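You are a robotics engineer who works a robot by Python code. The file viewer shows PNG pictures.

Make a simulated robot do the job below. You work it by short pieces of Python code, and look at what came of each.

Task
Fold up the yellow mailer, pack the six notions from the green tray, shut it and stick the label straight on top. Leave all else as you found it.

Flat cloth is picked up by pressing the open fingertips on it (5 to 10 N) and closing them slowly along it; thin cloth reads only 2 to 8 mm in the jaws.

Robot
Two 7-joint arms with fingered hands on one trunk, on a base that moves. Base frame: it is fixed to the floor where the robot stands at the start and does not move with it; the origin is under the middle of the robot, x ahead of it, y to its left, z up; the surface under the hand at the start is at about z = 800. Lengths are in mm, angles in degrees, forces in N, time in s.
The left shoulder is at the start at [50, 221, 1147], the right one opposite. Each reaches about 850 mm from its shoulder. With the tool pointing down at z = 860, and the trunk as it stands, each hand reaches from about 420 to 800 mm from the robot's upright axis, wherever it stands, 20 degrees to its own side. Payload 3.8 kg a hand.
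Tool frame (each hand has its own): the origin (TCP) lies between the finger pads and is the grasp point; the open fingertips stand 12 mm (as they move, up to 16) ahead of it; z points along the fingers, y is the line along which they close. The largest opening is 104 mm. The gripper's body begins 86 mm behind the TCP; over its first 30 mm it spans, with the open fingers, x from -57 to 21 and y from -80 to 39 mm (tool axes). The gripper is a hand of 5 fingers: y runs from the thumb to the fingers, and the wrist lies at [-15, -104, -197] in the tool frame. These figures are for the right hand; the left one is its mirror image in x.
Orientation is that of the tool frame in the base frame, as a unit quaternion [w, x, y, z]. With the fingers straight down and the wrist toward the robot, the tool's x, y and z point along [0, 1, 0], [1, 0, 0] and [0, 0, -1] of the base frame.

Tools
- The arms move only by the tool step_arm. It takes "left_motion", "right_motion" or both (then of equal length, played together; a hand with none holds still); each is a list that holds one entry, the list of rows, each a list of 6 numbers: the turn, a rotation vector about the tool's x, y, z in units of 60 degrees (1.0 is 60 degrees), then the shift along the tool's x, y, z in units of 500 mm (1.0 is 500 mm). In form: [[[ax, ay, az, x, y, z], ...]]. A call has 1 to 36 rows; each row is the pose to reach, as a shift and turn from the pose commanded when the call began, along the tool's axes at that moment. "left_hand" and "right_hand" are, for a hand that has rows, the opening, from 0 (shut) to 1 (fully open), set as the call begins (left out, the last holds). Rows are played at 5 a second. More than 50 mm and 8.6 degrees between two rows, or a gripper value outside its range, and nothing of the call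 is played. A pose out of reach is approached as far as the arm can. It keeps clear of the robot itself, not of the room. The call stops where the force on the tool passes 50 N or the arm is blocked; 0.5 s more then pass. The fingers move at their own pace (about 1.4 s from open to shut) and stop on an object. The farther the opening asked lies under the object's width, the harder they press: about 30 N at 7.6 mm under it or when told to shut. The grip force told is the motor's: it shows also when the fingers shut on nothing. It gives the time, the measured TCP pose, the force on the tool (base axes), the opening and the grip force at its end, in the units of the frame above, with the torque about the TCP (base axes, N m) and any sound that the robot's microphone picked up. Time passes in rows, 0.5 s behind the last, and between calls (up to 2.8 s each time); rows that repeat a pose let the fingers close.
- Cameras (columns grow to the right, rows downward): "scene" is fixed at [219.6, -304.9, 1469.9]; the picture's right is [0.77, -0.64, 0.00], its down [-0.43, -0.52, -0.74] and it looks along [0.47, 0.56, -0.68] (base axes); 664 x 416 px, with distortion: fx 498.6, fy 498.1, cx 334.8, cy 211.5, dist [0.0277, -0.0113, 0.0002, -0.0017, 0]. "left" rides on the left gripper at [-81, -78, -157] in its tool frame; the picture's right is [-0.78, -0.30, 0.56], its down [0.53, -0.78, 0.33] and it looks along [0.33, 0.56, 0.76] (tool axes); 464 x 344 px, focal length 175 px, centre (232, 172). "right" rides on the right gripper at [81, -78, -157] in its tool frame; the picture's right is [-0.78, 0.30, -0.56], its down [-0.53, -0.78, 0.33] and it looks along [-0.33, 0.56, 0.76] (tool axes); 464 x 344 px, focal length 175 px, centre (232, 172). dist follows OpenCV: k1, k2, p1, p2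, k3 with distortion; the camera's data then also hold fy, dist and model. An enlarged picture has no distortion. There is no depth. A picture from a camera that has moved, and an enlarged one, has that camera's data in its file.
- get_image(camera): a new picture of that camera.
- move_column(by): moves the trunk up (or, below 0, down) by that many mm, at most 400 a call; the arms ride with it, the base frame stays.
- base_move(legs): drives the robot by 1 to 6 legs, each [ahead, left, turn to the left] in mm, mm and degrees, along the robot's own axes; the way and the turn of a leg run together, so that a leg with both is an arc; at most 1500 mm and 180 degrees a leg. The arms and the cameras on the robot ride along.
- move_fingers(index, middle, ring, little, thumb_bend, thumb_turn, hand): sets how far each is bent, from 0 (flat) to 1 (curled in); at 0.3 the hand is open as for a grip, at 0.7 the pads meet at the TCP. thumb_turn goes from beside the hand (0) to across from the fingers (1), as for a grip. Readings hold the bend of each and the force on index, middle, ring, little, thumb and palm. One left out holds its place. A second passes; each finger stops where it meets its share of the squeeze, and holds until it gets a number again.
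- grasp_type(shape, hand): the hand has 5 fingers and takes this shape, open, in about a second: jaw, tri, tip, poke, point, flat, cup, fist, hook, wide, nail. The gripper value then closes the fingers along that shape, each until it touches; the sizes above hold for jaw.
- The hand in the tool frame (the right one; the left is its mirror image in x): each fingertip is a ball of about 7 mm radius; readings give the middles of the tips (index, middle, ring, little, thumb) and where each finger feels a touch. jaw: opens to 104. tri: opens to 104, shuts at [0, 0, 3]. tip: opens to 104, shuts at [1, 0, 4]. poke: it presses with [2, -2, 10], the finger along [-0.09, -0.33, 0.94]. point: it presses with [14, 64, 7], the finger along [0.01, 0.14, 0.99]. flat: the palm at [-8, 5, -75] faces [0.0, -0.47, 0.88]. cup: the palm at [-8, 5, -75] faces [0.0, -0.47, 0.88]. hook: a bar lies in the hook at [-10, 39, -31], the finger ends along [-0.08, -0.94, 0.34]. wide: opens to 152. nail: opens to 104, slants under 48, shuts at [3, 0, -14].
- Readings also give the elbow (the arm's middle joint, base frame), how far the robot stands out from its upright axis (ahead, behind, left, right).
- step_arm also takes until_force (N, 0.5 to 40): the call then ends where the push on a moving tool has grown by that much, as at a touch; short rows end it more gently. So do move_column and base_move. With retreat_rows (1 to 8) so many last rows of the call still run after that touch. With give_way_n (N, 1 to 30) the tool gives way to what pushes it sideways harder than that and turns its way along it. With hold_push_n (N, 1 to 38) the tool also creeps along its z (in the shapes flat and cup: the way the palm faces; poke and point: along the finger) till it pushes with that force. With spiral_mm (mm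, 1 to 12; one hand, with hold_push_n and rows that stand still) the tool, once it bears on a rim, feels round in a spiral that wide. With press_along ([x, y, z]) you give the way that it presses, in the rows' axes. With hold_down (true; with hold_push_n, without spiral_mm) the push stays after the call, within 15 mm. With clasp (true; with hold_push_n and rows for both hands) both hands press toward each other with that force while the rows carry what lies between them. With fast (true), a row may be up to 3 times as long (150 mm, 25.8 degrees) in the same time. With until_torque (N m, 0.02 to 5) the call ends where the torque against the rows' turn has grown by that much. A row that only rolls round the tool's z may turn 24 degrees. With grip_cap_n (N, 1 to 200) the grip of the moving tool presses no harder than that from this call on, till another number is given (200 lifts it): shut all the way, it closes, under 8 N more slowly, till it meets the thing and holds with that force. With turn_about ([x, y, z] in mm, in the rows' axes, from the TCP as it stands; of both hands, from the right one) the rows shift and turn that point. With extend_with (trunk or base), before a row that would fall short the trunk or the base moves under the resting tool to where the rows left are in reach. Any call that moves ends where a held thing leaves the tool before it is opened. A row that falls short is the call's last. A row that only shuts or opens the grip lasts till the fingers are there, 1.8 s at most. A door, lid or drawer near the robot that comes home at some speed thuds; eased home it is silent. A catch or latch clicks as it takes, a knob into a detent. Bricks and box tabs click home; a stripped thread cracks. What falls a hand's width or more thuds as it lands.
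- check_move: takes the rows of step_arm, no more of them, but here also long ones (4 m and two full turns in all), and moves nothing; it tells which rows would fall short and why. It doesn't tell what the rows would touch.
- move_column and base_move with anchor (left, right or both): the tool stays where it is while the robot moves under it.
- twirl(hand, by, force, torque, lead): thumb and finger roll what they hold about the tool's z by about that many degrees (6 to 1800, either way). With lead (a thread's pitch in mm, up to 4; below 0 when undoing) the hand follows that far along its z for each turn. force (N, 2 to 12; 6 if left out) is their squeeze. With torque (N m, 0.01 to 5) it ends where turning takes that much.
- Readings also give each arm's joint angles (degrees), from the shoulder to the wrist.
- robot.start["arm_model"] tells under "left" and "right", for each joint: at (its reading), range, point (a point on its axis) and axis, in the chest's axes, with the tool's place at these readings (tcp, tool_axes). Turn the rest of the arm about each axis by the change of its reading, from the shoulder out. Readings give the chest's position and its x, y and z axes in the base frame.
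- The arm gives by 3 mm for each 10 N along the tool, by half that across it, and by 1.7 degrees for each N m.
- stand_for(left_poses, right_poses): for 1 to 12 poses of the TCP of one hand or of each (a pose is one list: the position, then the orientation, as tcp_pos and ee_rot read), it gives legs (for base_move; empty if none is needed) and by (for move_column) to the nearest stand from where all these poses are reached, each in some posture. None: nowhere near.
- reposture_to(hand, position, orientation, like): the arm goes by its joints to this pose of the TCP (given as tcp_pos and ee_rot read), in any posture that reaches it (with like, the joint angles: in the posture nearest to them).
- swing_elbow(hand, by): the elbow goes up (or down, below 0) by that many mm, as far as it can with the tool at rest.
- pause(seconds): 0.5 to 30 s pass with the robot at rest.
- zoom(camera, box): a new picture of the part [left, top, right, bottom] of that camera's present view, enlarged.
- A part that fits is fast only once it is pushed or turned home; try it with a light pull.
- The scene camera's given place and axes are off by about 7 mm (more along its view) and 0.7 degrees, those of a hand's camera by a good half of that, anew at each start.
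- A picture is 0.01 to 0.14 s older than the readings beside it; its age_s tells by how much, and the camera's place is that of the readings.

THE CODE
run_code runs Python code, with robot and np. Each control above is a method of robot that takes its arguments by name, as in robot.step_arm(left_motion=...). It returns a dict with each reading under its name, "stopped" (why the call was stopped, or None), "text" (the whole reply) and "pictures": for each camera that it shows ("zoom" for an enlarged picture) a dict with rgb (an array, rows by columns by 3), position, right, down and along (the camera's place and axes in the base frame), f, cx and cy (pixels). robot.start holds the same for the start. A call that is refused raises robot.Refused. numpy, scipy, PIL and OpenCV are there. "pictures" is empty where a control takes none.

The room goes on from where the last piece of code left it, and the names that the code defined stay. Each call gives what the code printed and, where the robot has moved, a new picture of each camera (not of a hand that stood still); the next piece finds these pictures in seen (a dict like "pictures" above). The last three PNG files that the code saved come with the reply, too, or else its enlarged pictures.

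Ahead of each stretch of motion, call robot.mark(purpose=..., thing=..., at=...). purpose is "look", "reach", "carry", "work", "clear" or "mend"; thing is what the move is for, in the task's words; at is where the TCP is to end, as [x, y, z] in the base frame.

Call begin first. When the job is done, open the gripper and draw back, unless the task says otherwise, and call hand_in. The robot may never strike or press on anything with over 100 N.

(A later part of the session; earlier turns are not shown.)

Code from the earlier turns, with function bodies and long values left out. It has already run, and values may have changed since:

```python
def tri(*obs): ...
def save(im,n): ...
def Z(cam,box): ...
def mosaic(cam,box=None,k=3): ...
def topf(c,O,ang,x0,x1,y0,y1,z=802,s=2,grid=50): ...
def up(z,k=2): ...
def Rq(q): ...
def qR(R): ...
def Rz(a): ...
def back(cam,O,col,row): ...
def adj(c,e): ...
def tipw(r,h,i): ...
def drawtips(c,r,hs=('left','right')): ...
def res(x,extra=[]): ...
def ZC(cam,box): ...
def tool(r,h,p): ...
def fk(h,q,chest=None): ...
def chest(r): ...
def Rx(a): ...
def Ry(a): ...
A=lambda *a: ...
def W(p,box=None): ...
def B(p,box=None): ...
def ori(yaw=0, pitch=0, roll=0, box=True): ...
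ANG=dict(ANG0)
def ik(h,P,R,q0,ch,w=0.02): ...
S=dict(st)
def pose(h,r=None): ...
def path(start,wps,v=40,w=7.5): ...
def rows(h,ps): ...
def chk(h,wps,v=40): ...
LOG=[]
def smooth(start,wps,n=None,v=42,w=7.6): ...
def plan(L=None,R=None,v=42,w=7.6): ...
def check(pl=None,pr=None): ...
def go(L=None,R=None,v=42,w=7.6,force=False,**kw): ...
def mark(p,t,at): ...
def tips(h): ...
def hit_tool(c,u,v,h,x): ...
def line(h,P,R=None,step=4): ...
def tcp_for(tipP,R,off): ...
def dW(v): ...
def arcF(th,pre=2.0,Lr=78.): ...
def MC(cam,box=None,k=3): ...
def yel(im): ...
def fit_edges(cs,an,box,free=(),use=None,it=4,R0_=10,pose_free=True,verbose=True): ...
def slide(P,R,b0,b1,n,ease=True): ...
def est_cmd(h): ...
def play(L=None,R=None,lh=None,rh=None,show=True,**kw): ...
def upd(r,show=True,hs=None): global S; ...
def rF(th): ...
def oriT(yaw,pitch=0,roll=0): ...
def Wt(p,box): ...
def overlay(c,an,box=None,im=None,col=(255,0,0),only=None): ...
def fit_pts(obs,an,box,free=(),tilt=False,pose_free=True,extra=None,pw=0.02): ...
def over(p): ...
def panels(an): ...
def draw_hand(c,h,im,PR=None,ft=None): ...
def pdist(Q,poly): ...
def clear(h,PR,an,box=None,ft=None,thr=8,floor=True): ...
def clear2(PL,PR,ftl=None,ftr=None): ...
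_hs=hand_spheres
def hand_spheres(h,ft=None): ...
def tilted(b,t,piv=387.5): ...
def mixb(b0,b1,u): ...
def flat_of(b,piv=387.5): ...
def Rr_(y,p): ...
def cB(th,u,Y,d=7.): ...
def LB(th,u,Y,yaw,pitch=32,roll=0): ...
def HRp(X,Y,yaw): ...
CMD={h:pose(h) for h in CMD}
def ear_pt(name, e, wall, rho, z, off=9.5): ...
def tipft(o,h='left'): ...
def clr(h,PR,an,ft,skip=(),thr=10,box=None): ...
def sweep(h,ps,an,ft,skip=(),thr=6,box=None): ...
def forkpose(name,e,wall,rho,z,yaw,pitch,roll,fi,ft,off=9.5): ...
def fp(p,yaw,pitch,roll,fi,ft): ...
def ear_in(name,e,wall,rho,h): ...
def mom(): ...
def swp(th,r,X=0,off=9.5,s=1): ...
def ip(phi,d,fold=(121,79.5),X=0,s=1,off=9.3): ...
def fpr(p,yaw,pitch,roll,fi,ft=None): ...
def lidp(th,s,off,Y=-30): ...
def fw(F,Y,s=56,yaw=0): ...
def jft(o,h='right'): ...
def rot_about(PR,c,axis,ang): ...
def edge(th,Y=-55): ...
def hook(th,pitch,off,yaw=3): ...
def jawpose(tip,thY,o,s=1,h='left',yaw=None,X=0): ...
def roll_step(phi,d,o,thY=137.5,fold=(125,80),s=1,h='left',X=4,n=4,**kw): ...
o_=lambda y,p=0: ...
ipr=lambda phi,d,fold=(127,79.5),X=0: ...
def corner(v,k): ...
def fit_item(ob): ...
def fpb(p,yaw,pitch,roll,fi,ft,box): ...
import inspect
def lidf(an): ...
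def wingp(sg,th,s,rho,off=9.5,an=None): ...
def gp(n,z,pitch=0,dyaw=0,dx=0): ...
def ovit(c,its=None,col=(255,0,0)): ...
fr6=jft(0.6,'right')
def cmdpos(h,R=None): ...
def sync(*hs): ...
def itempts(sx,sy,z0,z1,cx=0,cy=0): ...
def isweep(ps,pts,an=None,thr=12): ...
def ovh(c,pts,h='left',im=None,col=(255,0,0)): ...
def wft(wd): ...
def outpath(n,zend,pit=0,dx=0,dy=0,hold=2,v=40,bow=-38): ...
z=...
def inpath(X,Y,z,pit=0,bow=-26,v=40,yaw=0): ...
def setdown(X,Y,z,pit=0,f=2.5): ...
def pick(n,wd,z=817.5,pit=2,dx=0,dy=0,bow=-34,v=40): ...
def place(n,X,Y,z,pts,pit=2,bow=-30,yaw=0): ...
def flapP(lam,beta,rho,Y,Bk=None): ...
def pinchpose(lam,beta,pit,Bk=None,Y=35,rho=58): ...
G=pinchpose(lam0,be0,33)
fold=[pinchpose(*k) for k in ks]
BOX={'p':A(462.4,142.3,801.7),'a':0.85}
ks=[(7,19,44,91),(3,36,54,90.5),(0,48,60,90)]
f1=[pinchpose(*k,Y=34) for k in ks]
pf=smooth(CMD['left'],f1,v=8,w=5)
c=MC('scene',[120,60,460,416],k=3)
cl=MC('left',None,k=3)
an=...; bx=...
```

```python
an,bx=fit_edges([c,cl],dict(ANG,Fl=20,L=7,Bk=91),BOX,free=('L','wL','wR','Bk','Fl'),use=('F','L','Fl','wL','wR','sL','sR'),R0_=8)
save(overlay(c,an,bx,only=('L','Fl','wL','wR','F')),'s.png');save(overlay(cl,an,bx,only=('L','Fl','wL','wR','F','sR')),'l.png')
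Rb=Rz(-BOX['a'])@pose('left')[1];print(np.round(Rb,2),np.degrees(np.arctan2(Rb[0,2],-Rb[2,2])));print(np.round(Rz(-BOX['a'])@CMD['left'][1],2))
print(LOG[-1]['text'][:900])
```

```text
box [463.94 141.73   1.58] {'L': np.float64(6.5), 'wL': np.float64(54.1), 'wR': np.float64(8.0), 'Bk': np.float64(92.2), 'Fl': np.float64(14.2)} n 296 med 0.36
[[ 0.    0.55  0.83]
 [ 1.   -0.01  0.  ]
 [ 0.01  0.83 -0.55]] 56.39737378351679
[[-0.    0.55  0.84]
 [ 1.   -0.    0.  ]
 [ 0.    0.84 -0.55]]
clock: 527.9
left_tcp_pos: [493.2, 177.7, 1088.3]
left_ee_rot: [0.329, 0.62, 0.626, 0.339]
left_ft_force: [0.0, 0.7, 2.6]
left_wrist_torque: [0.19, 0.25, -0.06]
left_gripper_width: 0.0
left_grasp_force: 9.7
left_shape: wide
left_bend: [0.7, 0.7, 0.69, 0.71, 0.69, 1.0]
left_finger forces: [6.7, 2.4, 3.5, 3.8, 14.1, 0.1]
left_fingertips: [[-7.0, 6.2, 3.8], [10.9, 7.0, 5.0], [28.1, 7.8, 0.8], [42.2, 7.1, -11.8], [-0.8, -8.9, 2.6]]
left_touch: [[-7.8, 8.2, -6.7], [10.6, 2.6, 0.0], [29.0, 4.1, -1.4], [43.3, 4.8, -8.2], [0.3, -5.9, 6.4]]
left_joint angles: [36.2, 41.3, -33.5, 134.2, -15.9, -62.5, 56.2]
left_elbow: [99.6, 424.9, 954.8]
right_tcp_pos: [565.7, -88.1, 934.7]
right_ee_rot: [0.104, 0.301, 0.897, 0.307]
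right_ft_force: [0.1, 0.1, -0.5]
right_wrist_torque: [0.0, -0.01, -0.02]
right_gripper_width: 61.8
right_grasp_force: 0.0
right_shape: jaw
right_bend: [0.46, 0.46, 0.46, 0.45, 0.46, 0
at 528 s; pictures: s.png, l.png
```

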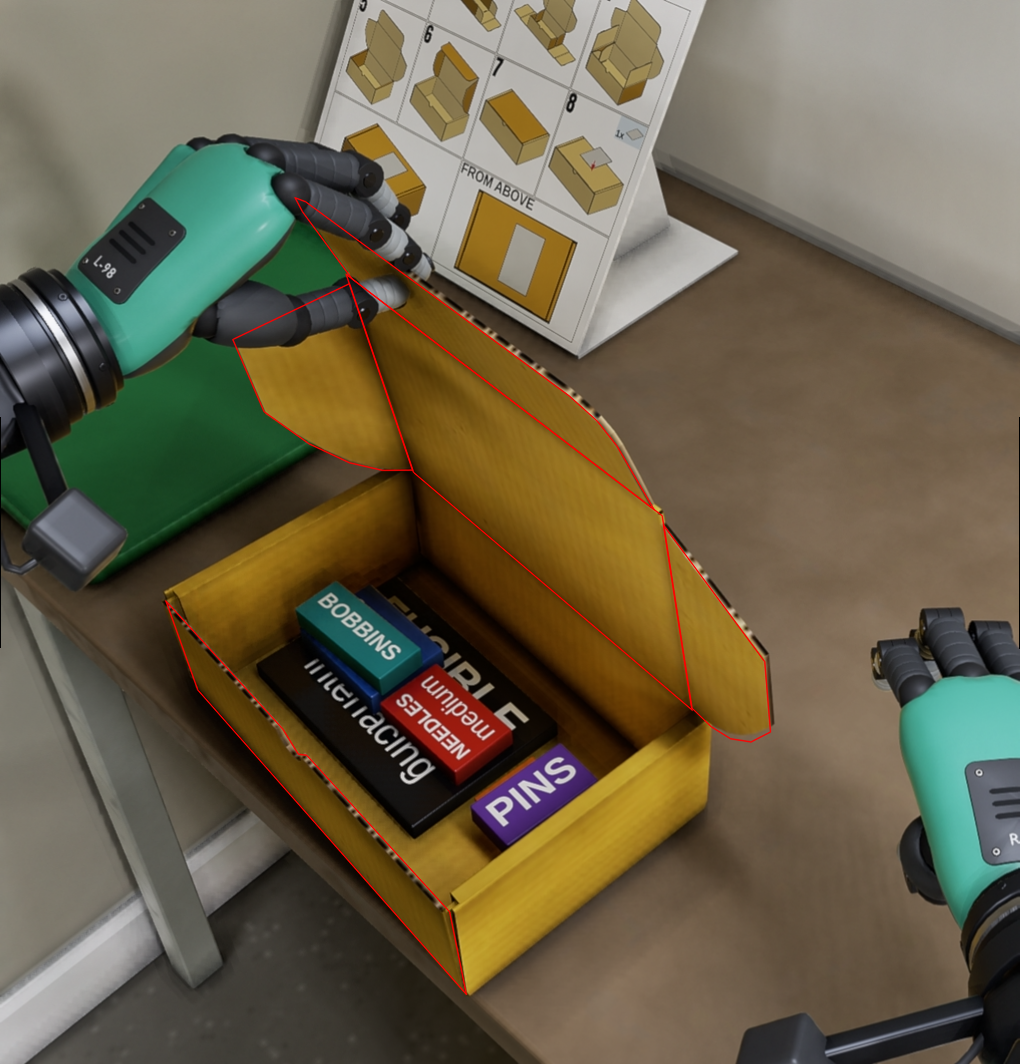

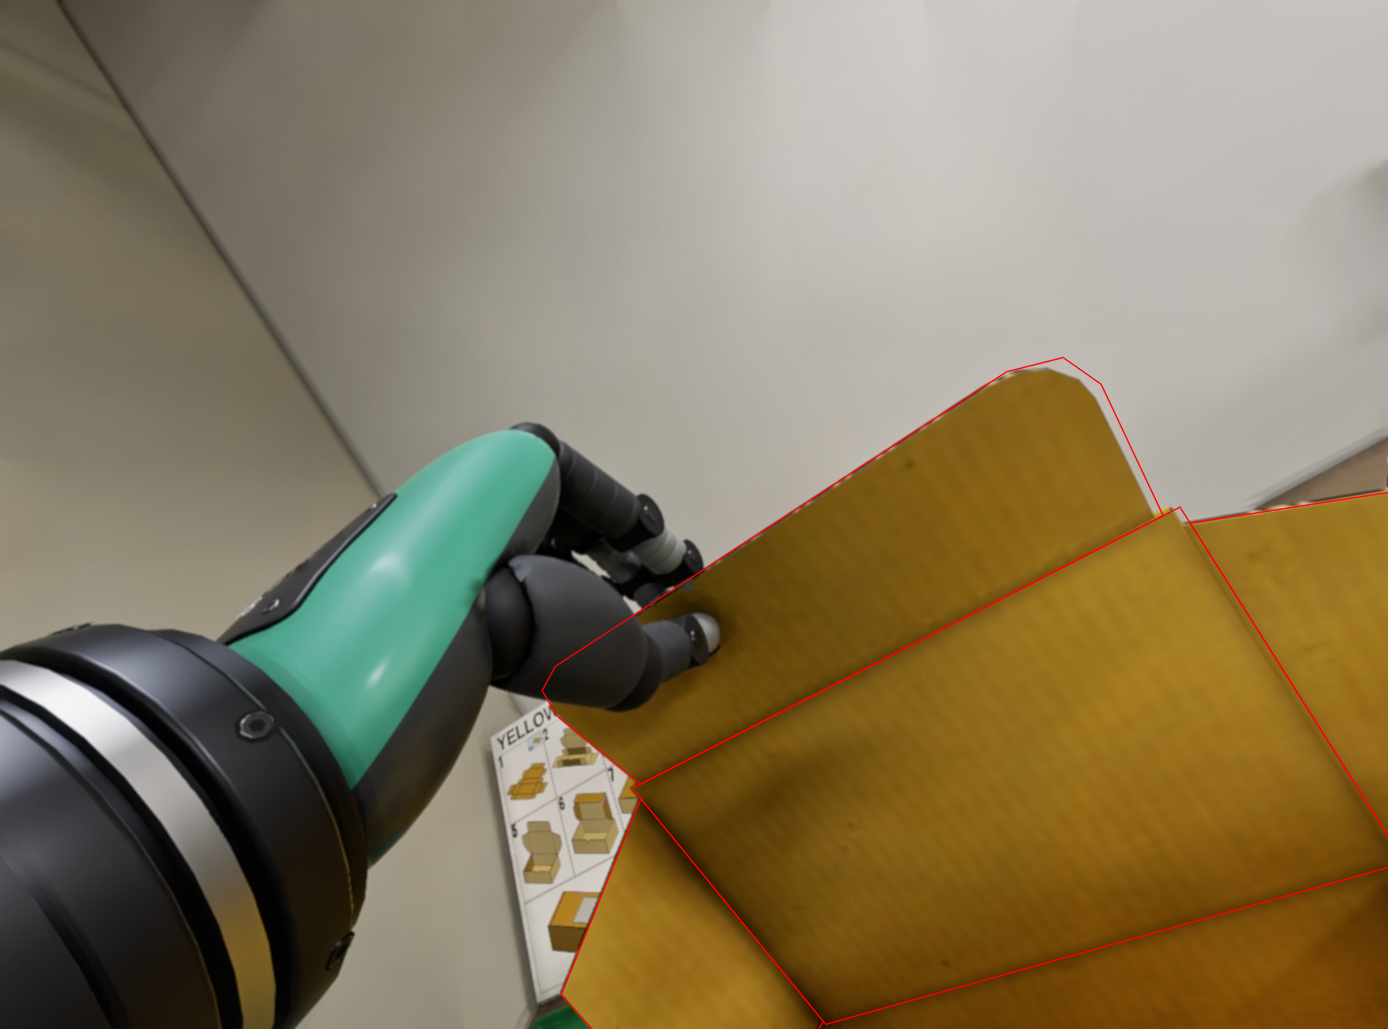

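```python
BOX={'p':bx['p'],'a':bx['a']};ANG.update(an)
ks=[(4,37,65,91.5),(0,55,73,90.5),(-4,75,80,90)]
f1=[pinchpose(*k,Y=35.5,rho=57) for k in ks];print(np.round([B(p[0]) for p in [CMD['left']]+f1],1))
pf=smooth(CMD['left'],f1,v=5,w=3.5);print(len(pf),check(pf))
r=play(L=pf,until_force=20);sync('left');print(tips('left'),S.get('left_touch'),S['left_grasp_force'],S['left_wrist_torque'])
c=MC('scene',[120,60,460,416],k=3);cl=MC('left',None,k=3)
an,bx=fit_edges([c,cl],dict(ANG,Fl=79,L=-4,Bk=90),BOX,free=('L','wL','wR','Bk','Fl'),use=('F','L','Fl','wL','wR','sL','sR'),R0_=8)
save(overlay(c,an,bx,only=('L','Fl','wL','wR','F')),'s.png')
```

```text
[[ 32.7  34.5 285.7]
 [ 29.3  35.5 280.8]
 [ 29.   35.5 267.9]
 [ 32.1  35.5 249.2]]
10 every row is in reach
t 530.3 stopped: None
  left box [30.9, 35.2, 253.5] F [-1.5, 0.1, 5.0] w 0.0 ff [4.3, 3.1, 3.7, 8.9, 6.3, 0.0] q [19, 36, -34, 124, -74, -44, 93]
   left off last row by [-0.6 -0.3  3.5] 0.5
  sync left [ 0.3 -0.1 -3.4] res 0.8
[[ 36.   28.9 256.2]
 [ 37.   46.1 259.6]
 [ 33.5  63.8 260.3]
 [ 19.3  77.6 260.2]
 [ 32.6  34.3 246.6]] [[-5.6, 2.7, 3.0], [10.2, 1.6, 3.3], [28.2, 1.9, -0.7], [42.6, 2.7, -7.8], [-0.7, -1.5, 3.9]] 10.4 [0.23, -0.03, 0.26]
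box [472.79 143.84   3.06] {'L': np.float64(-0.3), 'wL': np.float64(54.1), 'wR': np.float64(8.9), 'Bk': np.float64(89.6), 'Fl': np.float64(69.9)} n 304 med 0.34
at 530 s; pictures: scene, left, s.png
```

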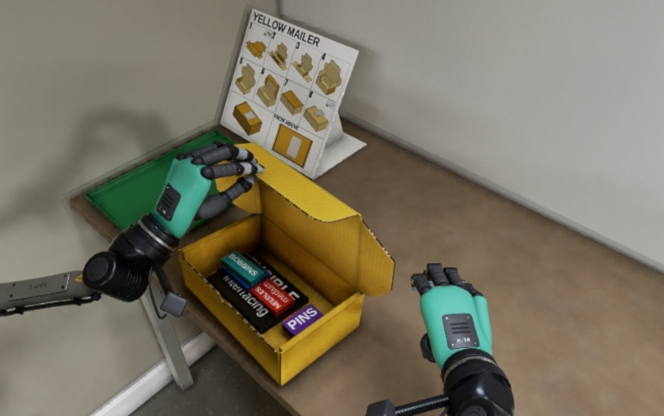

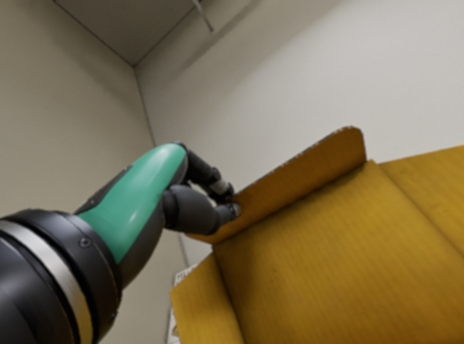

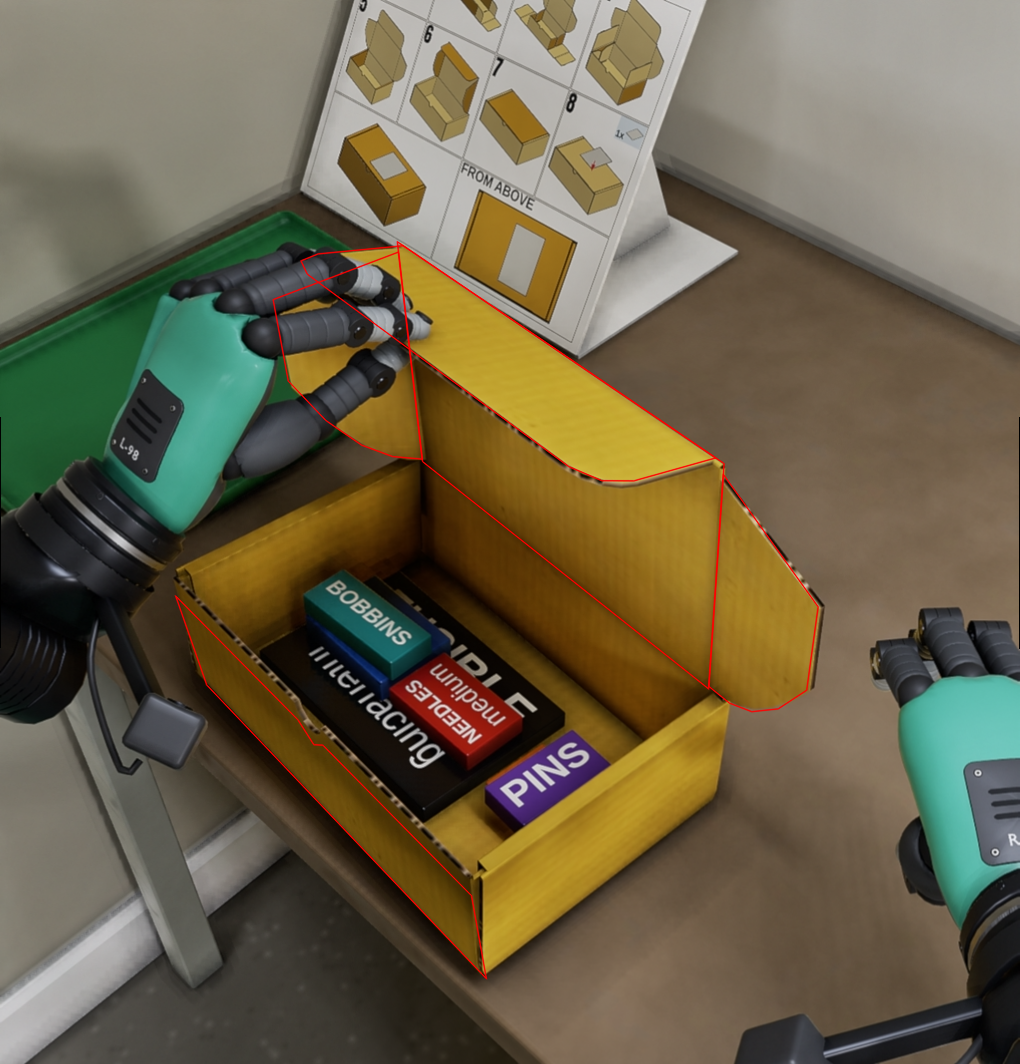

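```python
BOX={'p':A(470.5,143.3,801.7),'a':2.7};ANG.update(Bk=89.5,L=2,Fl=72)
print(np.round(B(CMD['left'][0]),1),np.round(B(pose('left')[0]),1))
ks=[(3,84,85,89.5),(5,98,91,89.5),(5,114,96,89.5)]
def pinchW(lam,beta,pit,Bk,rho=57):
    R=Rz(1.58)@ori(0,pit,box=False);return W(flapP(lam,beta,rho,34.5,Bk))-R[:,2]*3.5,R
f1=[pinchW(*k) for k in ks];print(np.round([B(p[0]) for p in f1],1))
pf=smooth(CMD['left'],f1,v=4.5,w=3);print(len(pf),check(pf))
for k,p in zip(ks,f1): print(clr('left',p,dict(ANG,Bk=k[3],L=k[0]+90-k[3],Fl=k[1]-k[0]),wft(2),thr=25))
```

```text
[ 25.8  33.2 249.3] [ 25.   33.4 253.5]
[[ 12.   34.6 240.2]
 [  6.8  34.6 225.6]
 [ 11.2  34.6 210.1]]
13 every row is in reach
{'f0-Fl': 6, 't0-Fl': -1, 'f1-Fl': 7, 't1-Fl': -1, 'f2-Fl': 9, 't2-Fl': 0, 'f3-Fl': 13, 't3-Fl': 1, 'th-Fl': 11, 'tt-Fl': -1}
{'f0-Fl': 8, 't0-Fl': -2, 'f1-Fl': 10, 't1-Fl': -2, 'f2-Fl': 11, 't2-Fl': 0, 'f3-Fl': 15, 't3-Fl': 3, 'th-Fl': 9, 'tt-Fl': -1}
{'f0-Fl': 11, 't0-Fl': -2, 'f1-Fl': 12, 't1-Fl': -2, 'f2-Fl': 14, 't2-Fl': 0, 'f3-Fl': 18, 't3-Fl': 5, 'th-Fl': 6, 'tt-Fl': -1}
at 530 s; pictures: scene
```

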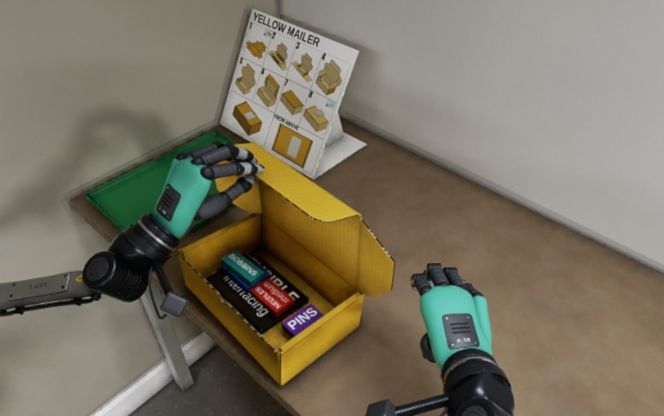

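```python
mark('work','tuck flap of the yellow mailer',pf[-1][0])
r=play(L=pf,until_force=15);sync('left');print(tips('left'),S.get('left_touch'),S['left_grasp_force'],S['left_wrist_torque'])
c=MC('scene',[120,60,460,416],k=3);cr=MC('right',[0,0,350,344],k=3)
an,bx=fit_edges([c,cr],dict(ANG,Fl=108,L=5,Bk=89.5),BOX,free=('L','wL','wR','Bk','Fl'),use=('F','L','Fl','wL','wR','sL','sR'),R0_=8)
save(overlay(c,an,bx,only=('L','Fl','wL','wR','F','sR')),'s.png');save(overlay(cr,an,bx,only=('L','Fl','wL','wR','F','sR')),'r.png')
```

```text
t 533.3 stopped: None
  left box [9.7, 34.0, 212.6] F [-0.2, -0.9, 4.0] w 0.0 ff [4.2, 4.4, 3.5, 0.1, 8.0, 0.0] q [19, 37, -43, 109, -109, -58, 125]
   left off last row by [-1.5 -0.5  1.9] 0.2
  sync left [ 1.8  0.4 -2.1] res 1.0
[[ 13.7  27.6 216.5]
 [ 12.2  44.8 218.7]
 [  9.7  61.1 217.7]
 [ -2.7  76.1 217. ]
 [ 13.2  32.5 205. ]] [[-6.8, 1.1, 3.7], [10.7, 0.7, 4.7], [27.3, 0.5, 1.8], None, [-0.7, -3.8, 2.4]] 9.9 [0.1, -0.04, 0.03]
box [468.65 142.32   2.5 ] {'L': np.float64(1.8), 'wL': np.float64(56.7), 'wR': np.float64(9.8), 'Bk': np.float64(90.6), 'Fl': np.float64(107.4)} n 458 med 0.32
at 533 s; pictures: scene, left, s.png, r.png
```

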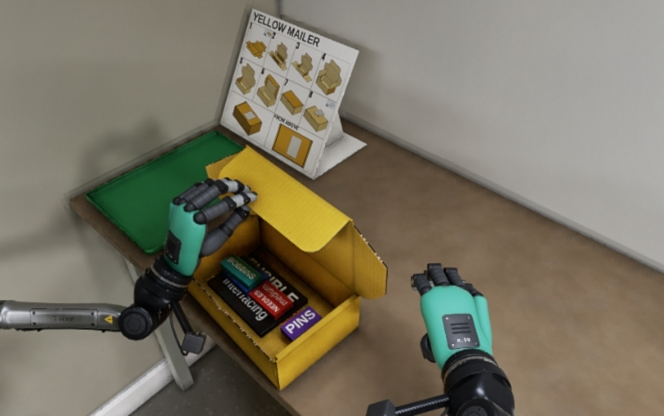

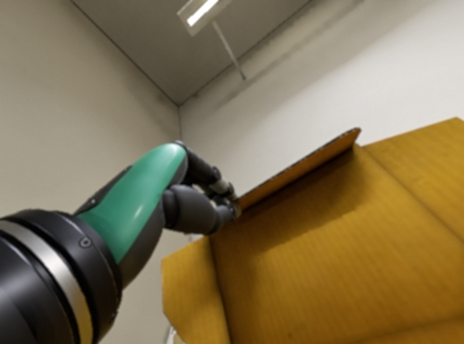

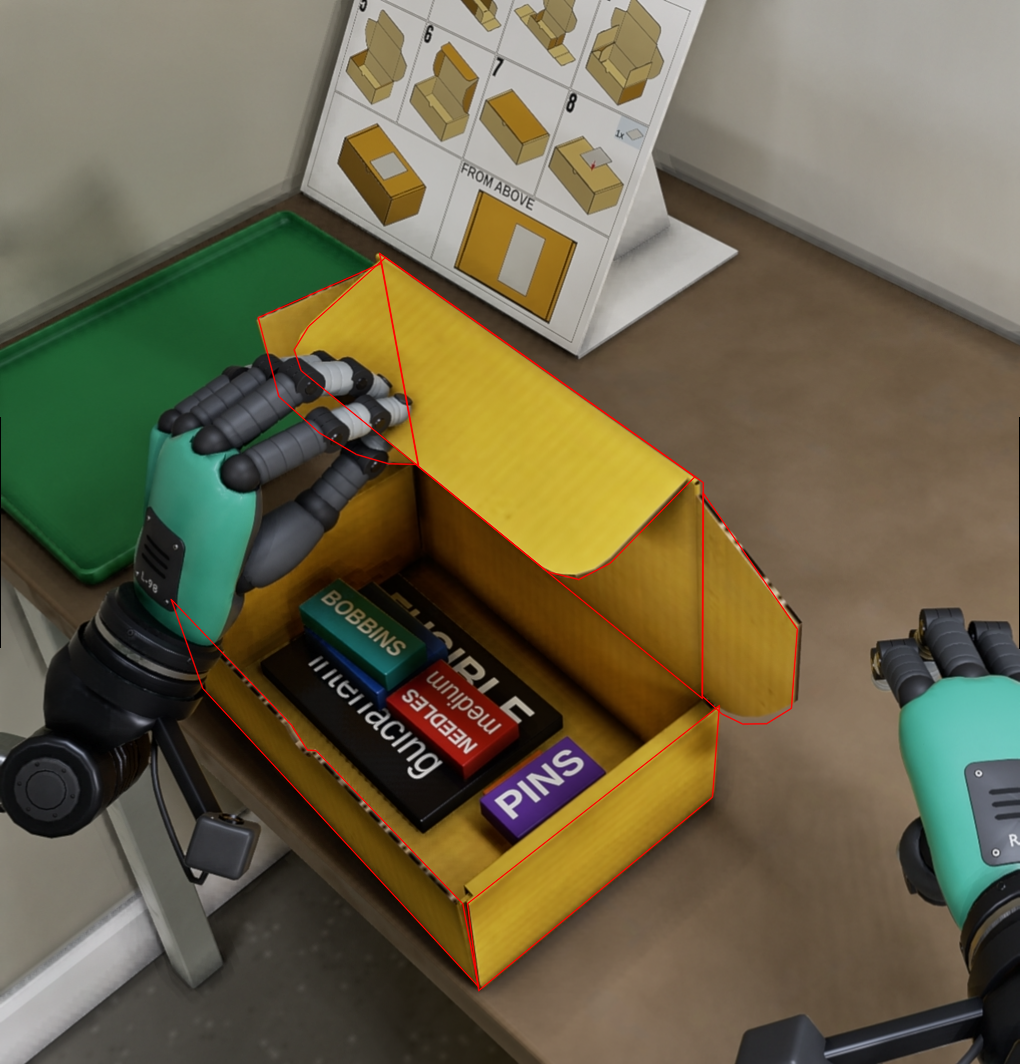

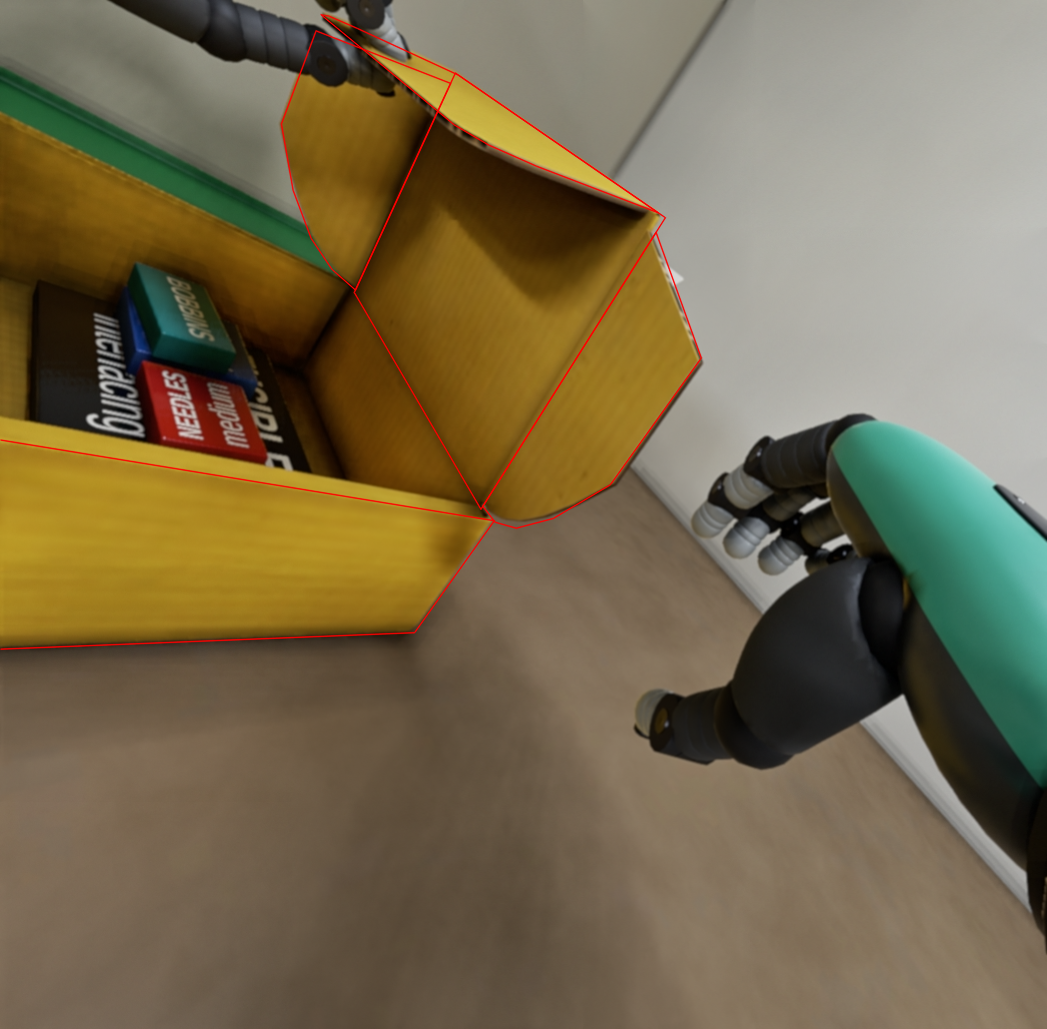

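```python
BOX={'p':bx['p'],'a':bx['a']};ANG.update(an)
z=ZC('right',[135,145,195,190]);save(up(z['rgb'],2),'r.png')
z2=ZC('scene',[335,275,385,310]);save(z2['rgb'],'s.png')
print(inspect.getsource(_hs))
```

```text
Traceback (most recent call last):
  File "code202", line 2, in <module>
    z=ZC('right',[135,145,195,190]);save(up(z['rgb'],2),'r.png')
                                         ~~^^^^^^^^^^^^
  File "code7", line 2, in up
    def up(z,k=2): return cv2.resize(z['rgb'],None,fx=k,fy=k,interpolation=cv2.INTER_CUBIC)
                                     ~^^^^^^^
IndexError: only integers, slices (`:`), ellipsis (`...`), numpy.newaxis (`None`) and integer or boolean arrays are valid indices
at 533 s; pictures: 1835_zoom.png
```

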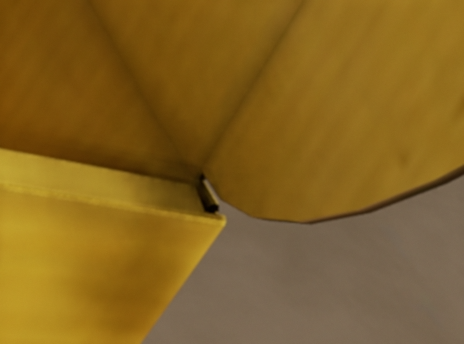

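```python
z=ZC('right',[145,155,185,185]);save(up(z,2),'r.png')
z2=ZC('scene',[335,275,385,310]);save(z2['rgb'],'s.png')
```

```text
at 533 s; pictures: r.png, s.png
```

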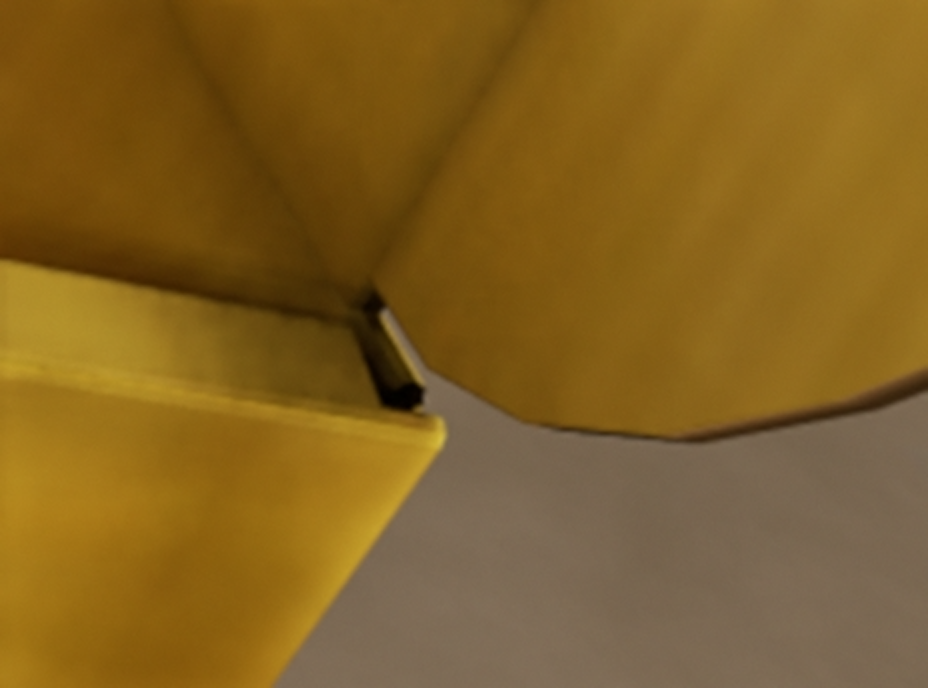

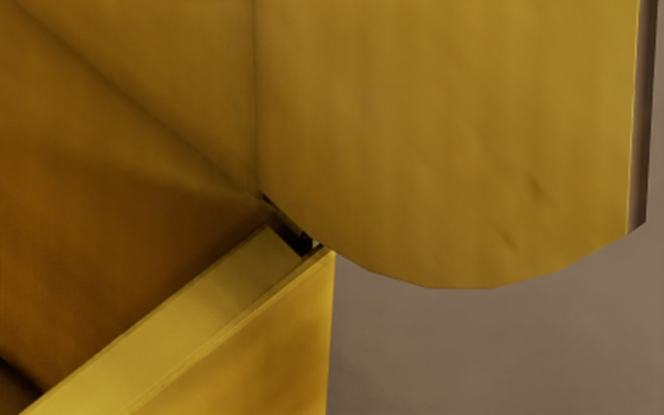

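```python
sync('right')
N_,P_,r_=hand_spheres('right',fr6);print(np.round(P_[:9]),r_[:9])
def plough(th,s,yaw,pit,k=6,gap=0,sg=-1):
    R=ori(yaw,pit);e=wingp(sg,th,s,68.5,0);n=A(np.sin(np.radians(yaw)),-np.cos(np.radians(yaw)),0)
    return W(e+n*(r_[k]-0.5+gap))-R@P_[k],R
seq=[(10,plough(10,92,36,50,gap=9)),(10,plough(10,92,36,50)),(25,plough(25,92,36,50)),(40,plough(40,92,38,48)),(55,plough(55,92,42,45)),
     (75,fp(wingp(-1,75,75,52,9),50,40,0,0,fr6)),(95,fp(wingp(-1,95,73,51,8),55,37,0,0,fr6)),(117,fp(wingp(-1,117,71,51,7),54,35,0,0,fr6))]
for th,p in seq: print(th,np.round(B(p[0]+p[1]@fr6[0])),np.round(B(p[0]+p[1]@fr6[4])),clr('right',p,dict(ANG,wR=th),fr6,thr=12),clear2(pose('left'),p,wft(2),fr6))
print(tips('right')[0])
```

```text
sync right [ 0.  -0.4  0.8] res 1.3
[[  4.  31. -78.]
 [  4.  35. -68.]
 [  4.  38. -58.]
 [  5.  42. -48.]
 [  5.  45. -38.]
 [  5.  43. -28.]
 [  6.  42. -17.]
 [  6.  40.  -7.]
 [  6.  38.   3.]] [10.5  10.25 10.    9.75  9.5   9.25  9.    8.75  8.5 ]
10 [  84. -191.  154.] [  47. -226.   95.] {'f0-wR': 7, 't0-wR': 9} ('cam', 'cam', 176)
10 [  79. -184.  154.] [  42. -219.   95.] {'f0-wR': -2, 't0-wR': 1} ('cam', 'cam', 169)
25 [  62. -179.  153.] [  25. -213.   94.] {'f0-wR': -1, 't0-wR': 0} ('cam', 'cam', 164)
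40 [  46. -169.  152.] [   9. -206.   95.] {'f0-wR': -1, 't0-wR': -1} ('cam', 'cam', 164)
55 [  33. -155.  151.] [  -4. -197.   97.] {'f0-wR': -2, 't0-wR': -3} ('cam', 'cam', 168)
75 [  28. -140.  151.] [  -6. -190.  102.] {'f0-wR': 6, 't0-wR': 0} ('th', 'f0', 164)
95 [  24. -122.  149.] [  -6. -176.  103.] {'f0-wR': 7, 't0-wR': -1, 't1-wR': 7} ('th', 'f0', 147)
117 [  27. -101.  147.] [  -5. -157.  104.] {'f0-wR': 6, 't0-wR': -2, 'f1-wR': 8, 't1-wR': 0, 'f2-wR': 12, 't2-wR': 4} ('th', 'f0', 128)
[ 103.3 -205.8  152.5]
at 533 s; pictures: scene
```

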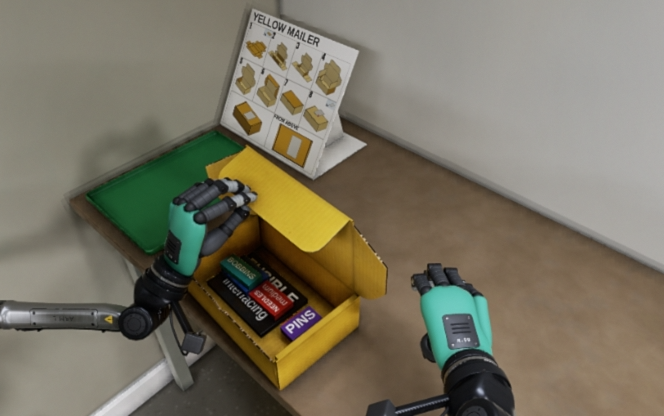

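```python
seq=[(10,plough(10,98,38,50,k=5,gap=10)),(10,plough(10,98,38,50,k=5)),(25,plough(25,98,37,50,k=5)),(40,plough(40,97,37,48,k=5)),(55,plough(55,96,39,45,k=5,gap=3))]
for th,p in seq: print(th,np.round(B(p[0]+p[1]@fr6[0])),np.round(B(p[0]+p[1]@fr6[4])),clr('right',p,dict(ANG,wR=th),fr6,thr=12))
pr=smooth(CMD['right'],[p for _,p in seq],v=8,w=4);print(len(pr),check(None,pr))
mark('work','right lid wing of the yellow mailer',pr[-1][0])
r=play(R=pr,show='both');sync('right');print(tips('right'),S.get('right_touch'))
c=MC('scene',[120,60,460,416],k=3);cr=MC('right',[0,0,350,344],k=3)
an,bx=fit_edges([c,cr],dict(ANG,wR=48),BOX,free=('L','wL','wR','Bk','Fl'),use=('F','L','Fl','wL','wR','sL','sR'),R0_=8)
save(overlay(c,an,bx,only=('L','Fl','wL','wR','F','sR')),'s.png');save(overlay(cr,an,bx,only=('L','Fl','wL','wR','F','sR')),'r.png')
```

```text
10 [  90. -187.  151.] [  54. -223.   93.] {'f0-wR': 8}
10 [  84. -179.  151.] [  48. -215.   93.] {'f0-wR': -2, 't0-wR': 5}
25 [  67. -174.  151.] [  30. -210.   92.] {'f0-wR': -1, 't0-wR': 3}
40 [  51. -165.  148.] [  13. -202.   92.] {'f0-wR': -1, 't0-wR': 1}
55 [  40. -154.  146.] [   1. -194.   92.] {'f0-wR': 1, 't0-wR': 0}
14 every row is in reach
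t 536.6 stopped: None
  left box [10.1, 35.8, 211.7] F [-1.4, 2.8, 3.8] w 0.0 ff [4.7, 4.9, 1.5, 0.0, 7.8, 0.0] q [19, 37, -43, 109, -109, -58, 125]
  right box [19.3, -177.9, 120.9] F [0.7, -3.0, 0.6] w 62.6 ff [2.3, 0.0, 0.0, 0.0, 0.1, 0.0] q [14, 27, -16, 116, 52, -32, -21]
  sync right [ 0.1  0.2 -0.1] res 1.1
[[  38.4 -153.2  145.9]
 [  49.4 -167.8  144.1]
 [  57.8 -182.1  148.3]
 [  62.1 -199.   158.3]
 [  -0.5 -192.8   91.6]] [[15.6, 45.2, -22.1], None, None, None, None]
box [467.54 145.4    1.7 ] {'L': np.float64(3.4), 'wL': np.float64(58.1), 'wR': np.float64(43.5), 'Bk': np.float64(89.4), 'Fl': np.float64(107.2)} n 466 med 0.33
at 537 s; pictures: scene, right, s.png, r.png
```

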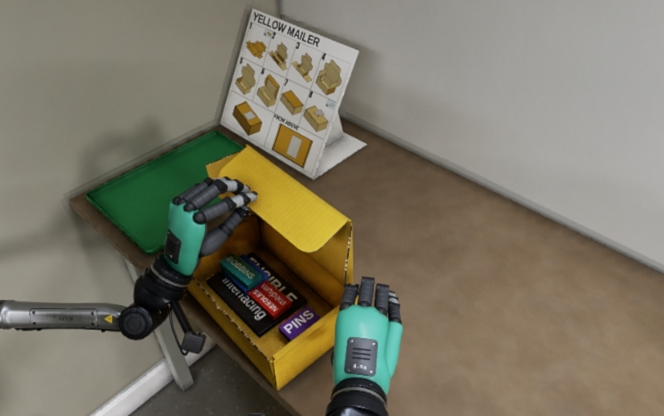

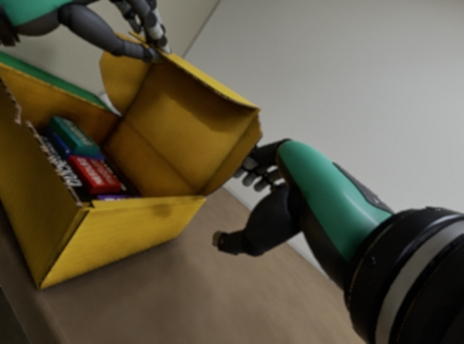

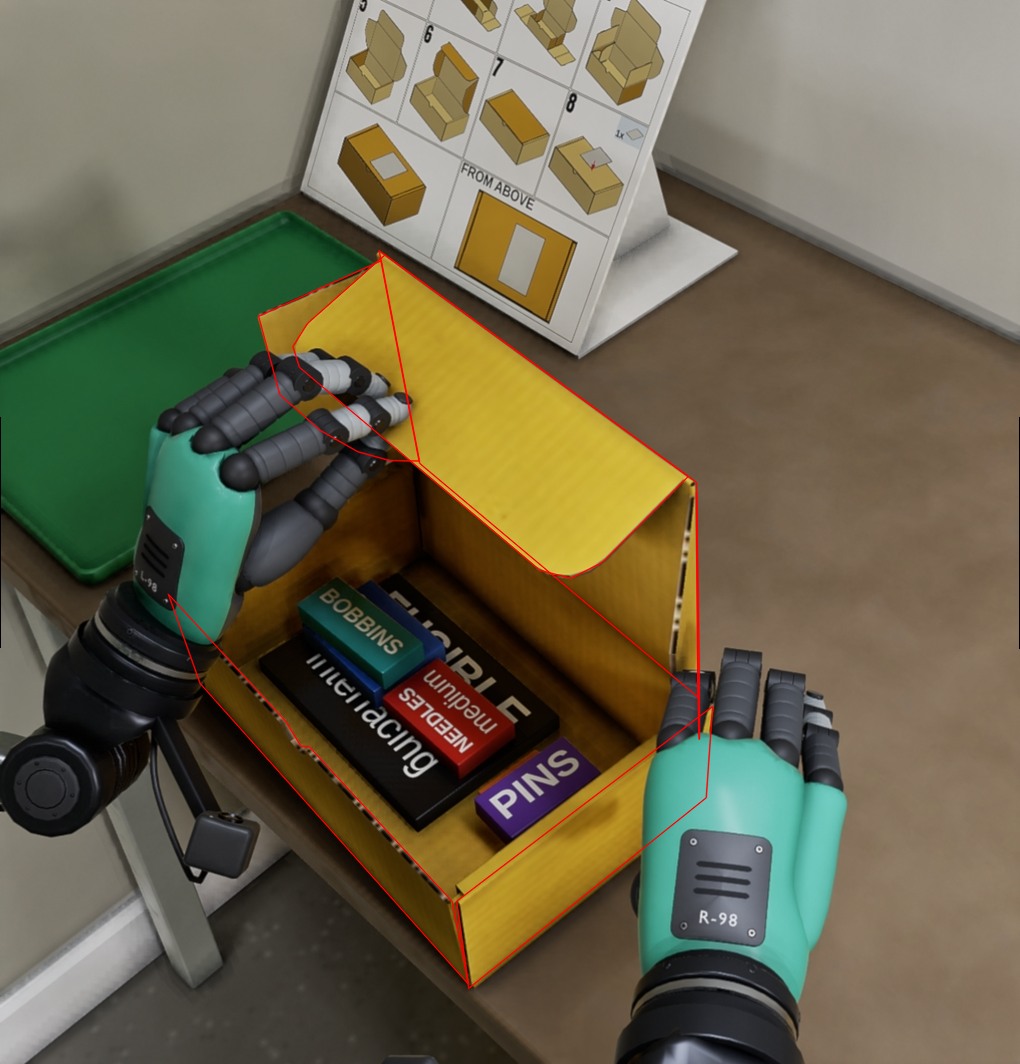

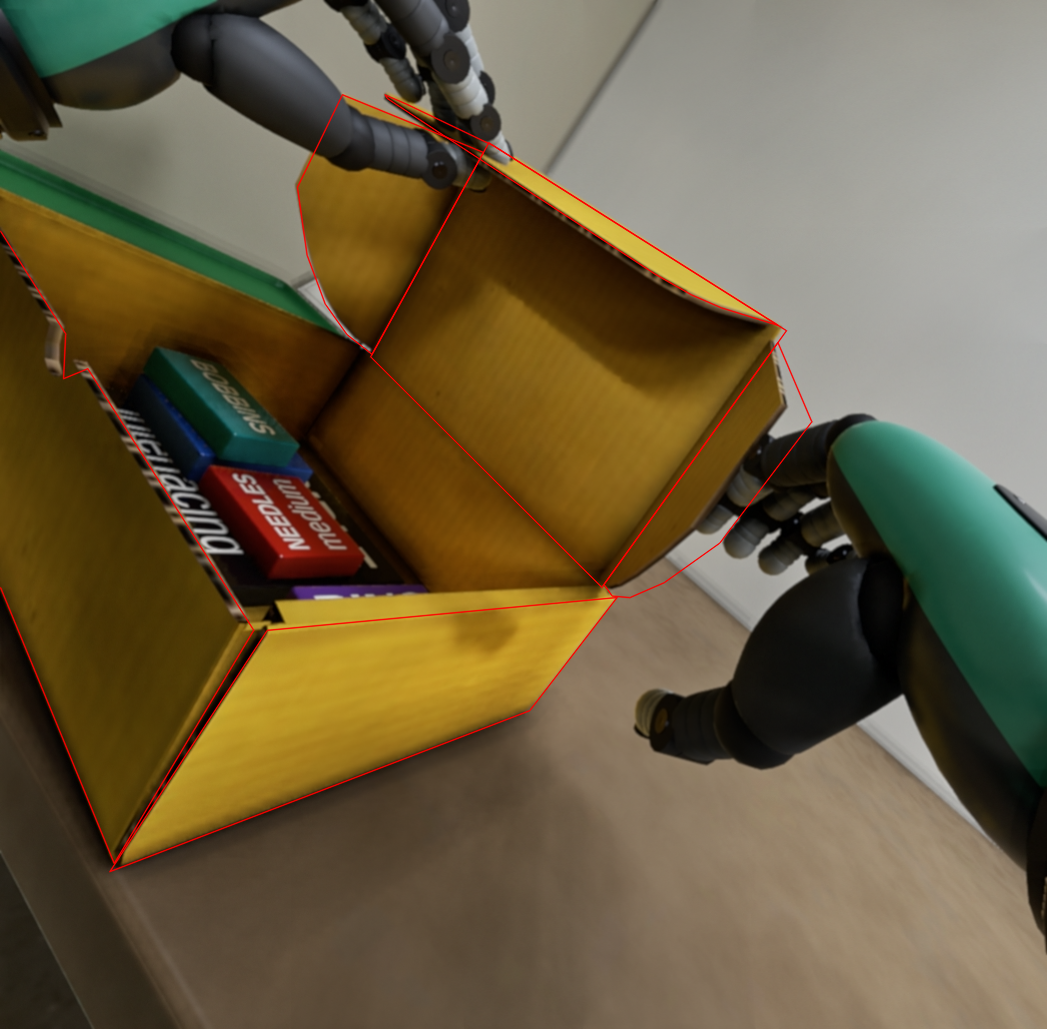

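```python
BOX={'p':bx['p']+A(0,-0.7,0),'a':bx['a']};ANG.update(an);ANG['wR']=55
print(tips('right')[0],wingp(-1,55,70,55))
seq=[(75,fp(wingp(-1,75,72,53,9),45,41,0,0,fr6)),(95,fp(wingp(-1,95,72,52,8),51,37,0,0,fr6)),(117,fp(wingp(-1,117,71,52,7),52,35,0,0,fr6))]
pr=smooth(CMD['right'],[p for _,p in seq],v=8,w=4);print(len(pr),check(None,pr))
mark('work','right lid wing of the yellow mailer',pr[-1][0])
r=play(R=pr+[pr[-1]]*3,show='both');sync('right');print(tips('right'),S.get('right_touch'))
c=MC('scene',[120,60,460,416],k=3);cr=MC('right',[0,0,350,344],k=3)
an,bx=fit_edges([c,cr],dict(ANG,wR=113),BOX,free=('L','wL','wR','Bk','Fl'),use=('F','L','Fl','wL','wR','sL','sR'),R0_=8)
save(overlay(c,an,bx,only=('L','Fl','wL','wR','F','sR')),'s.png');save(overlay(cr,an,bx,only=('L','Fl','wL','wR','F','sR')),'r.png')
```

```text
[  41.5 -155.1  145.9] [  37.58178923 -157.52864842  146.18634502]
8 every row is in reach
t 539.3 stopped: None
  left box [12.7, 34.2, 212.0] F [-0.2, 1.7, 2.8] w 0.0 ff [4.8, 5.1, 1.5, 0.0, 8.4, 0.0] q [19, 37, -43, 109, -109, -58, 125]
  right box [13.1, -130.4, 127.4] F [-0.1, -3.9, 0.6] w 62.5 ff [0.0, 2.4, 0.0, 0.0, 0.1, 0.1] q [28, 28, -24, 112, 58, -47, -20]
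  sync right [ 0.4  0.1 -0.1] res 1.3
[[  30.6  -99.5  147.3]
 [  42.5 -111.   145. ]
 [  54.3 -122.5  149.4]
 [  63.5 -136.5  160.5]
 [  -5.9 -153.   103. ]] [None, [-10.0, 55.7, -4.1], None, None, None]
box [467.54 146.06   0.96] {'L': np.float64(1.7), 'wL': np.float64(58.3), 'wR': np.float64(117.9), 'Bk': np.float64(90.5), 'Fl': np.float64(107.9)} n 479 med 0.42
at 539 s; pictures: scene, right, s.png, r.png
```

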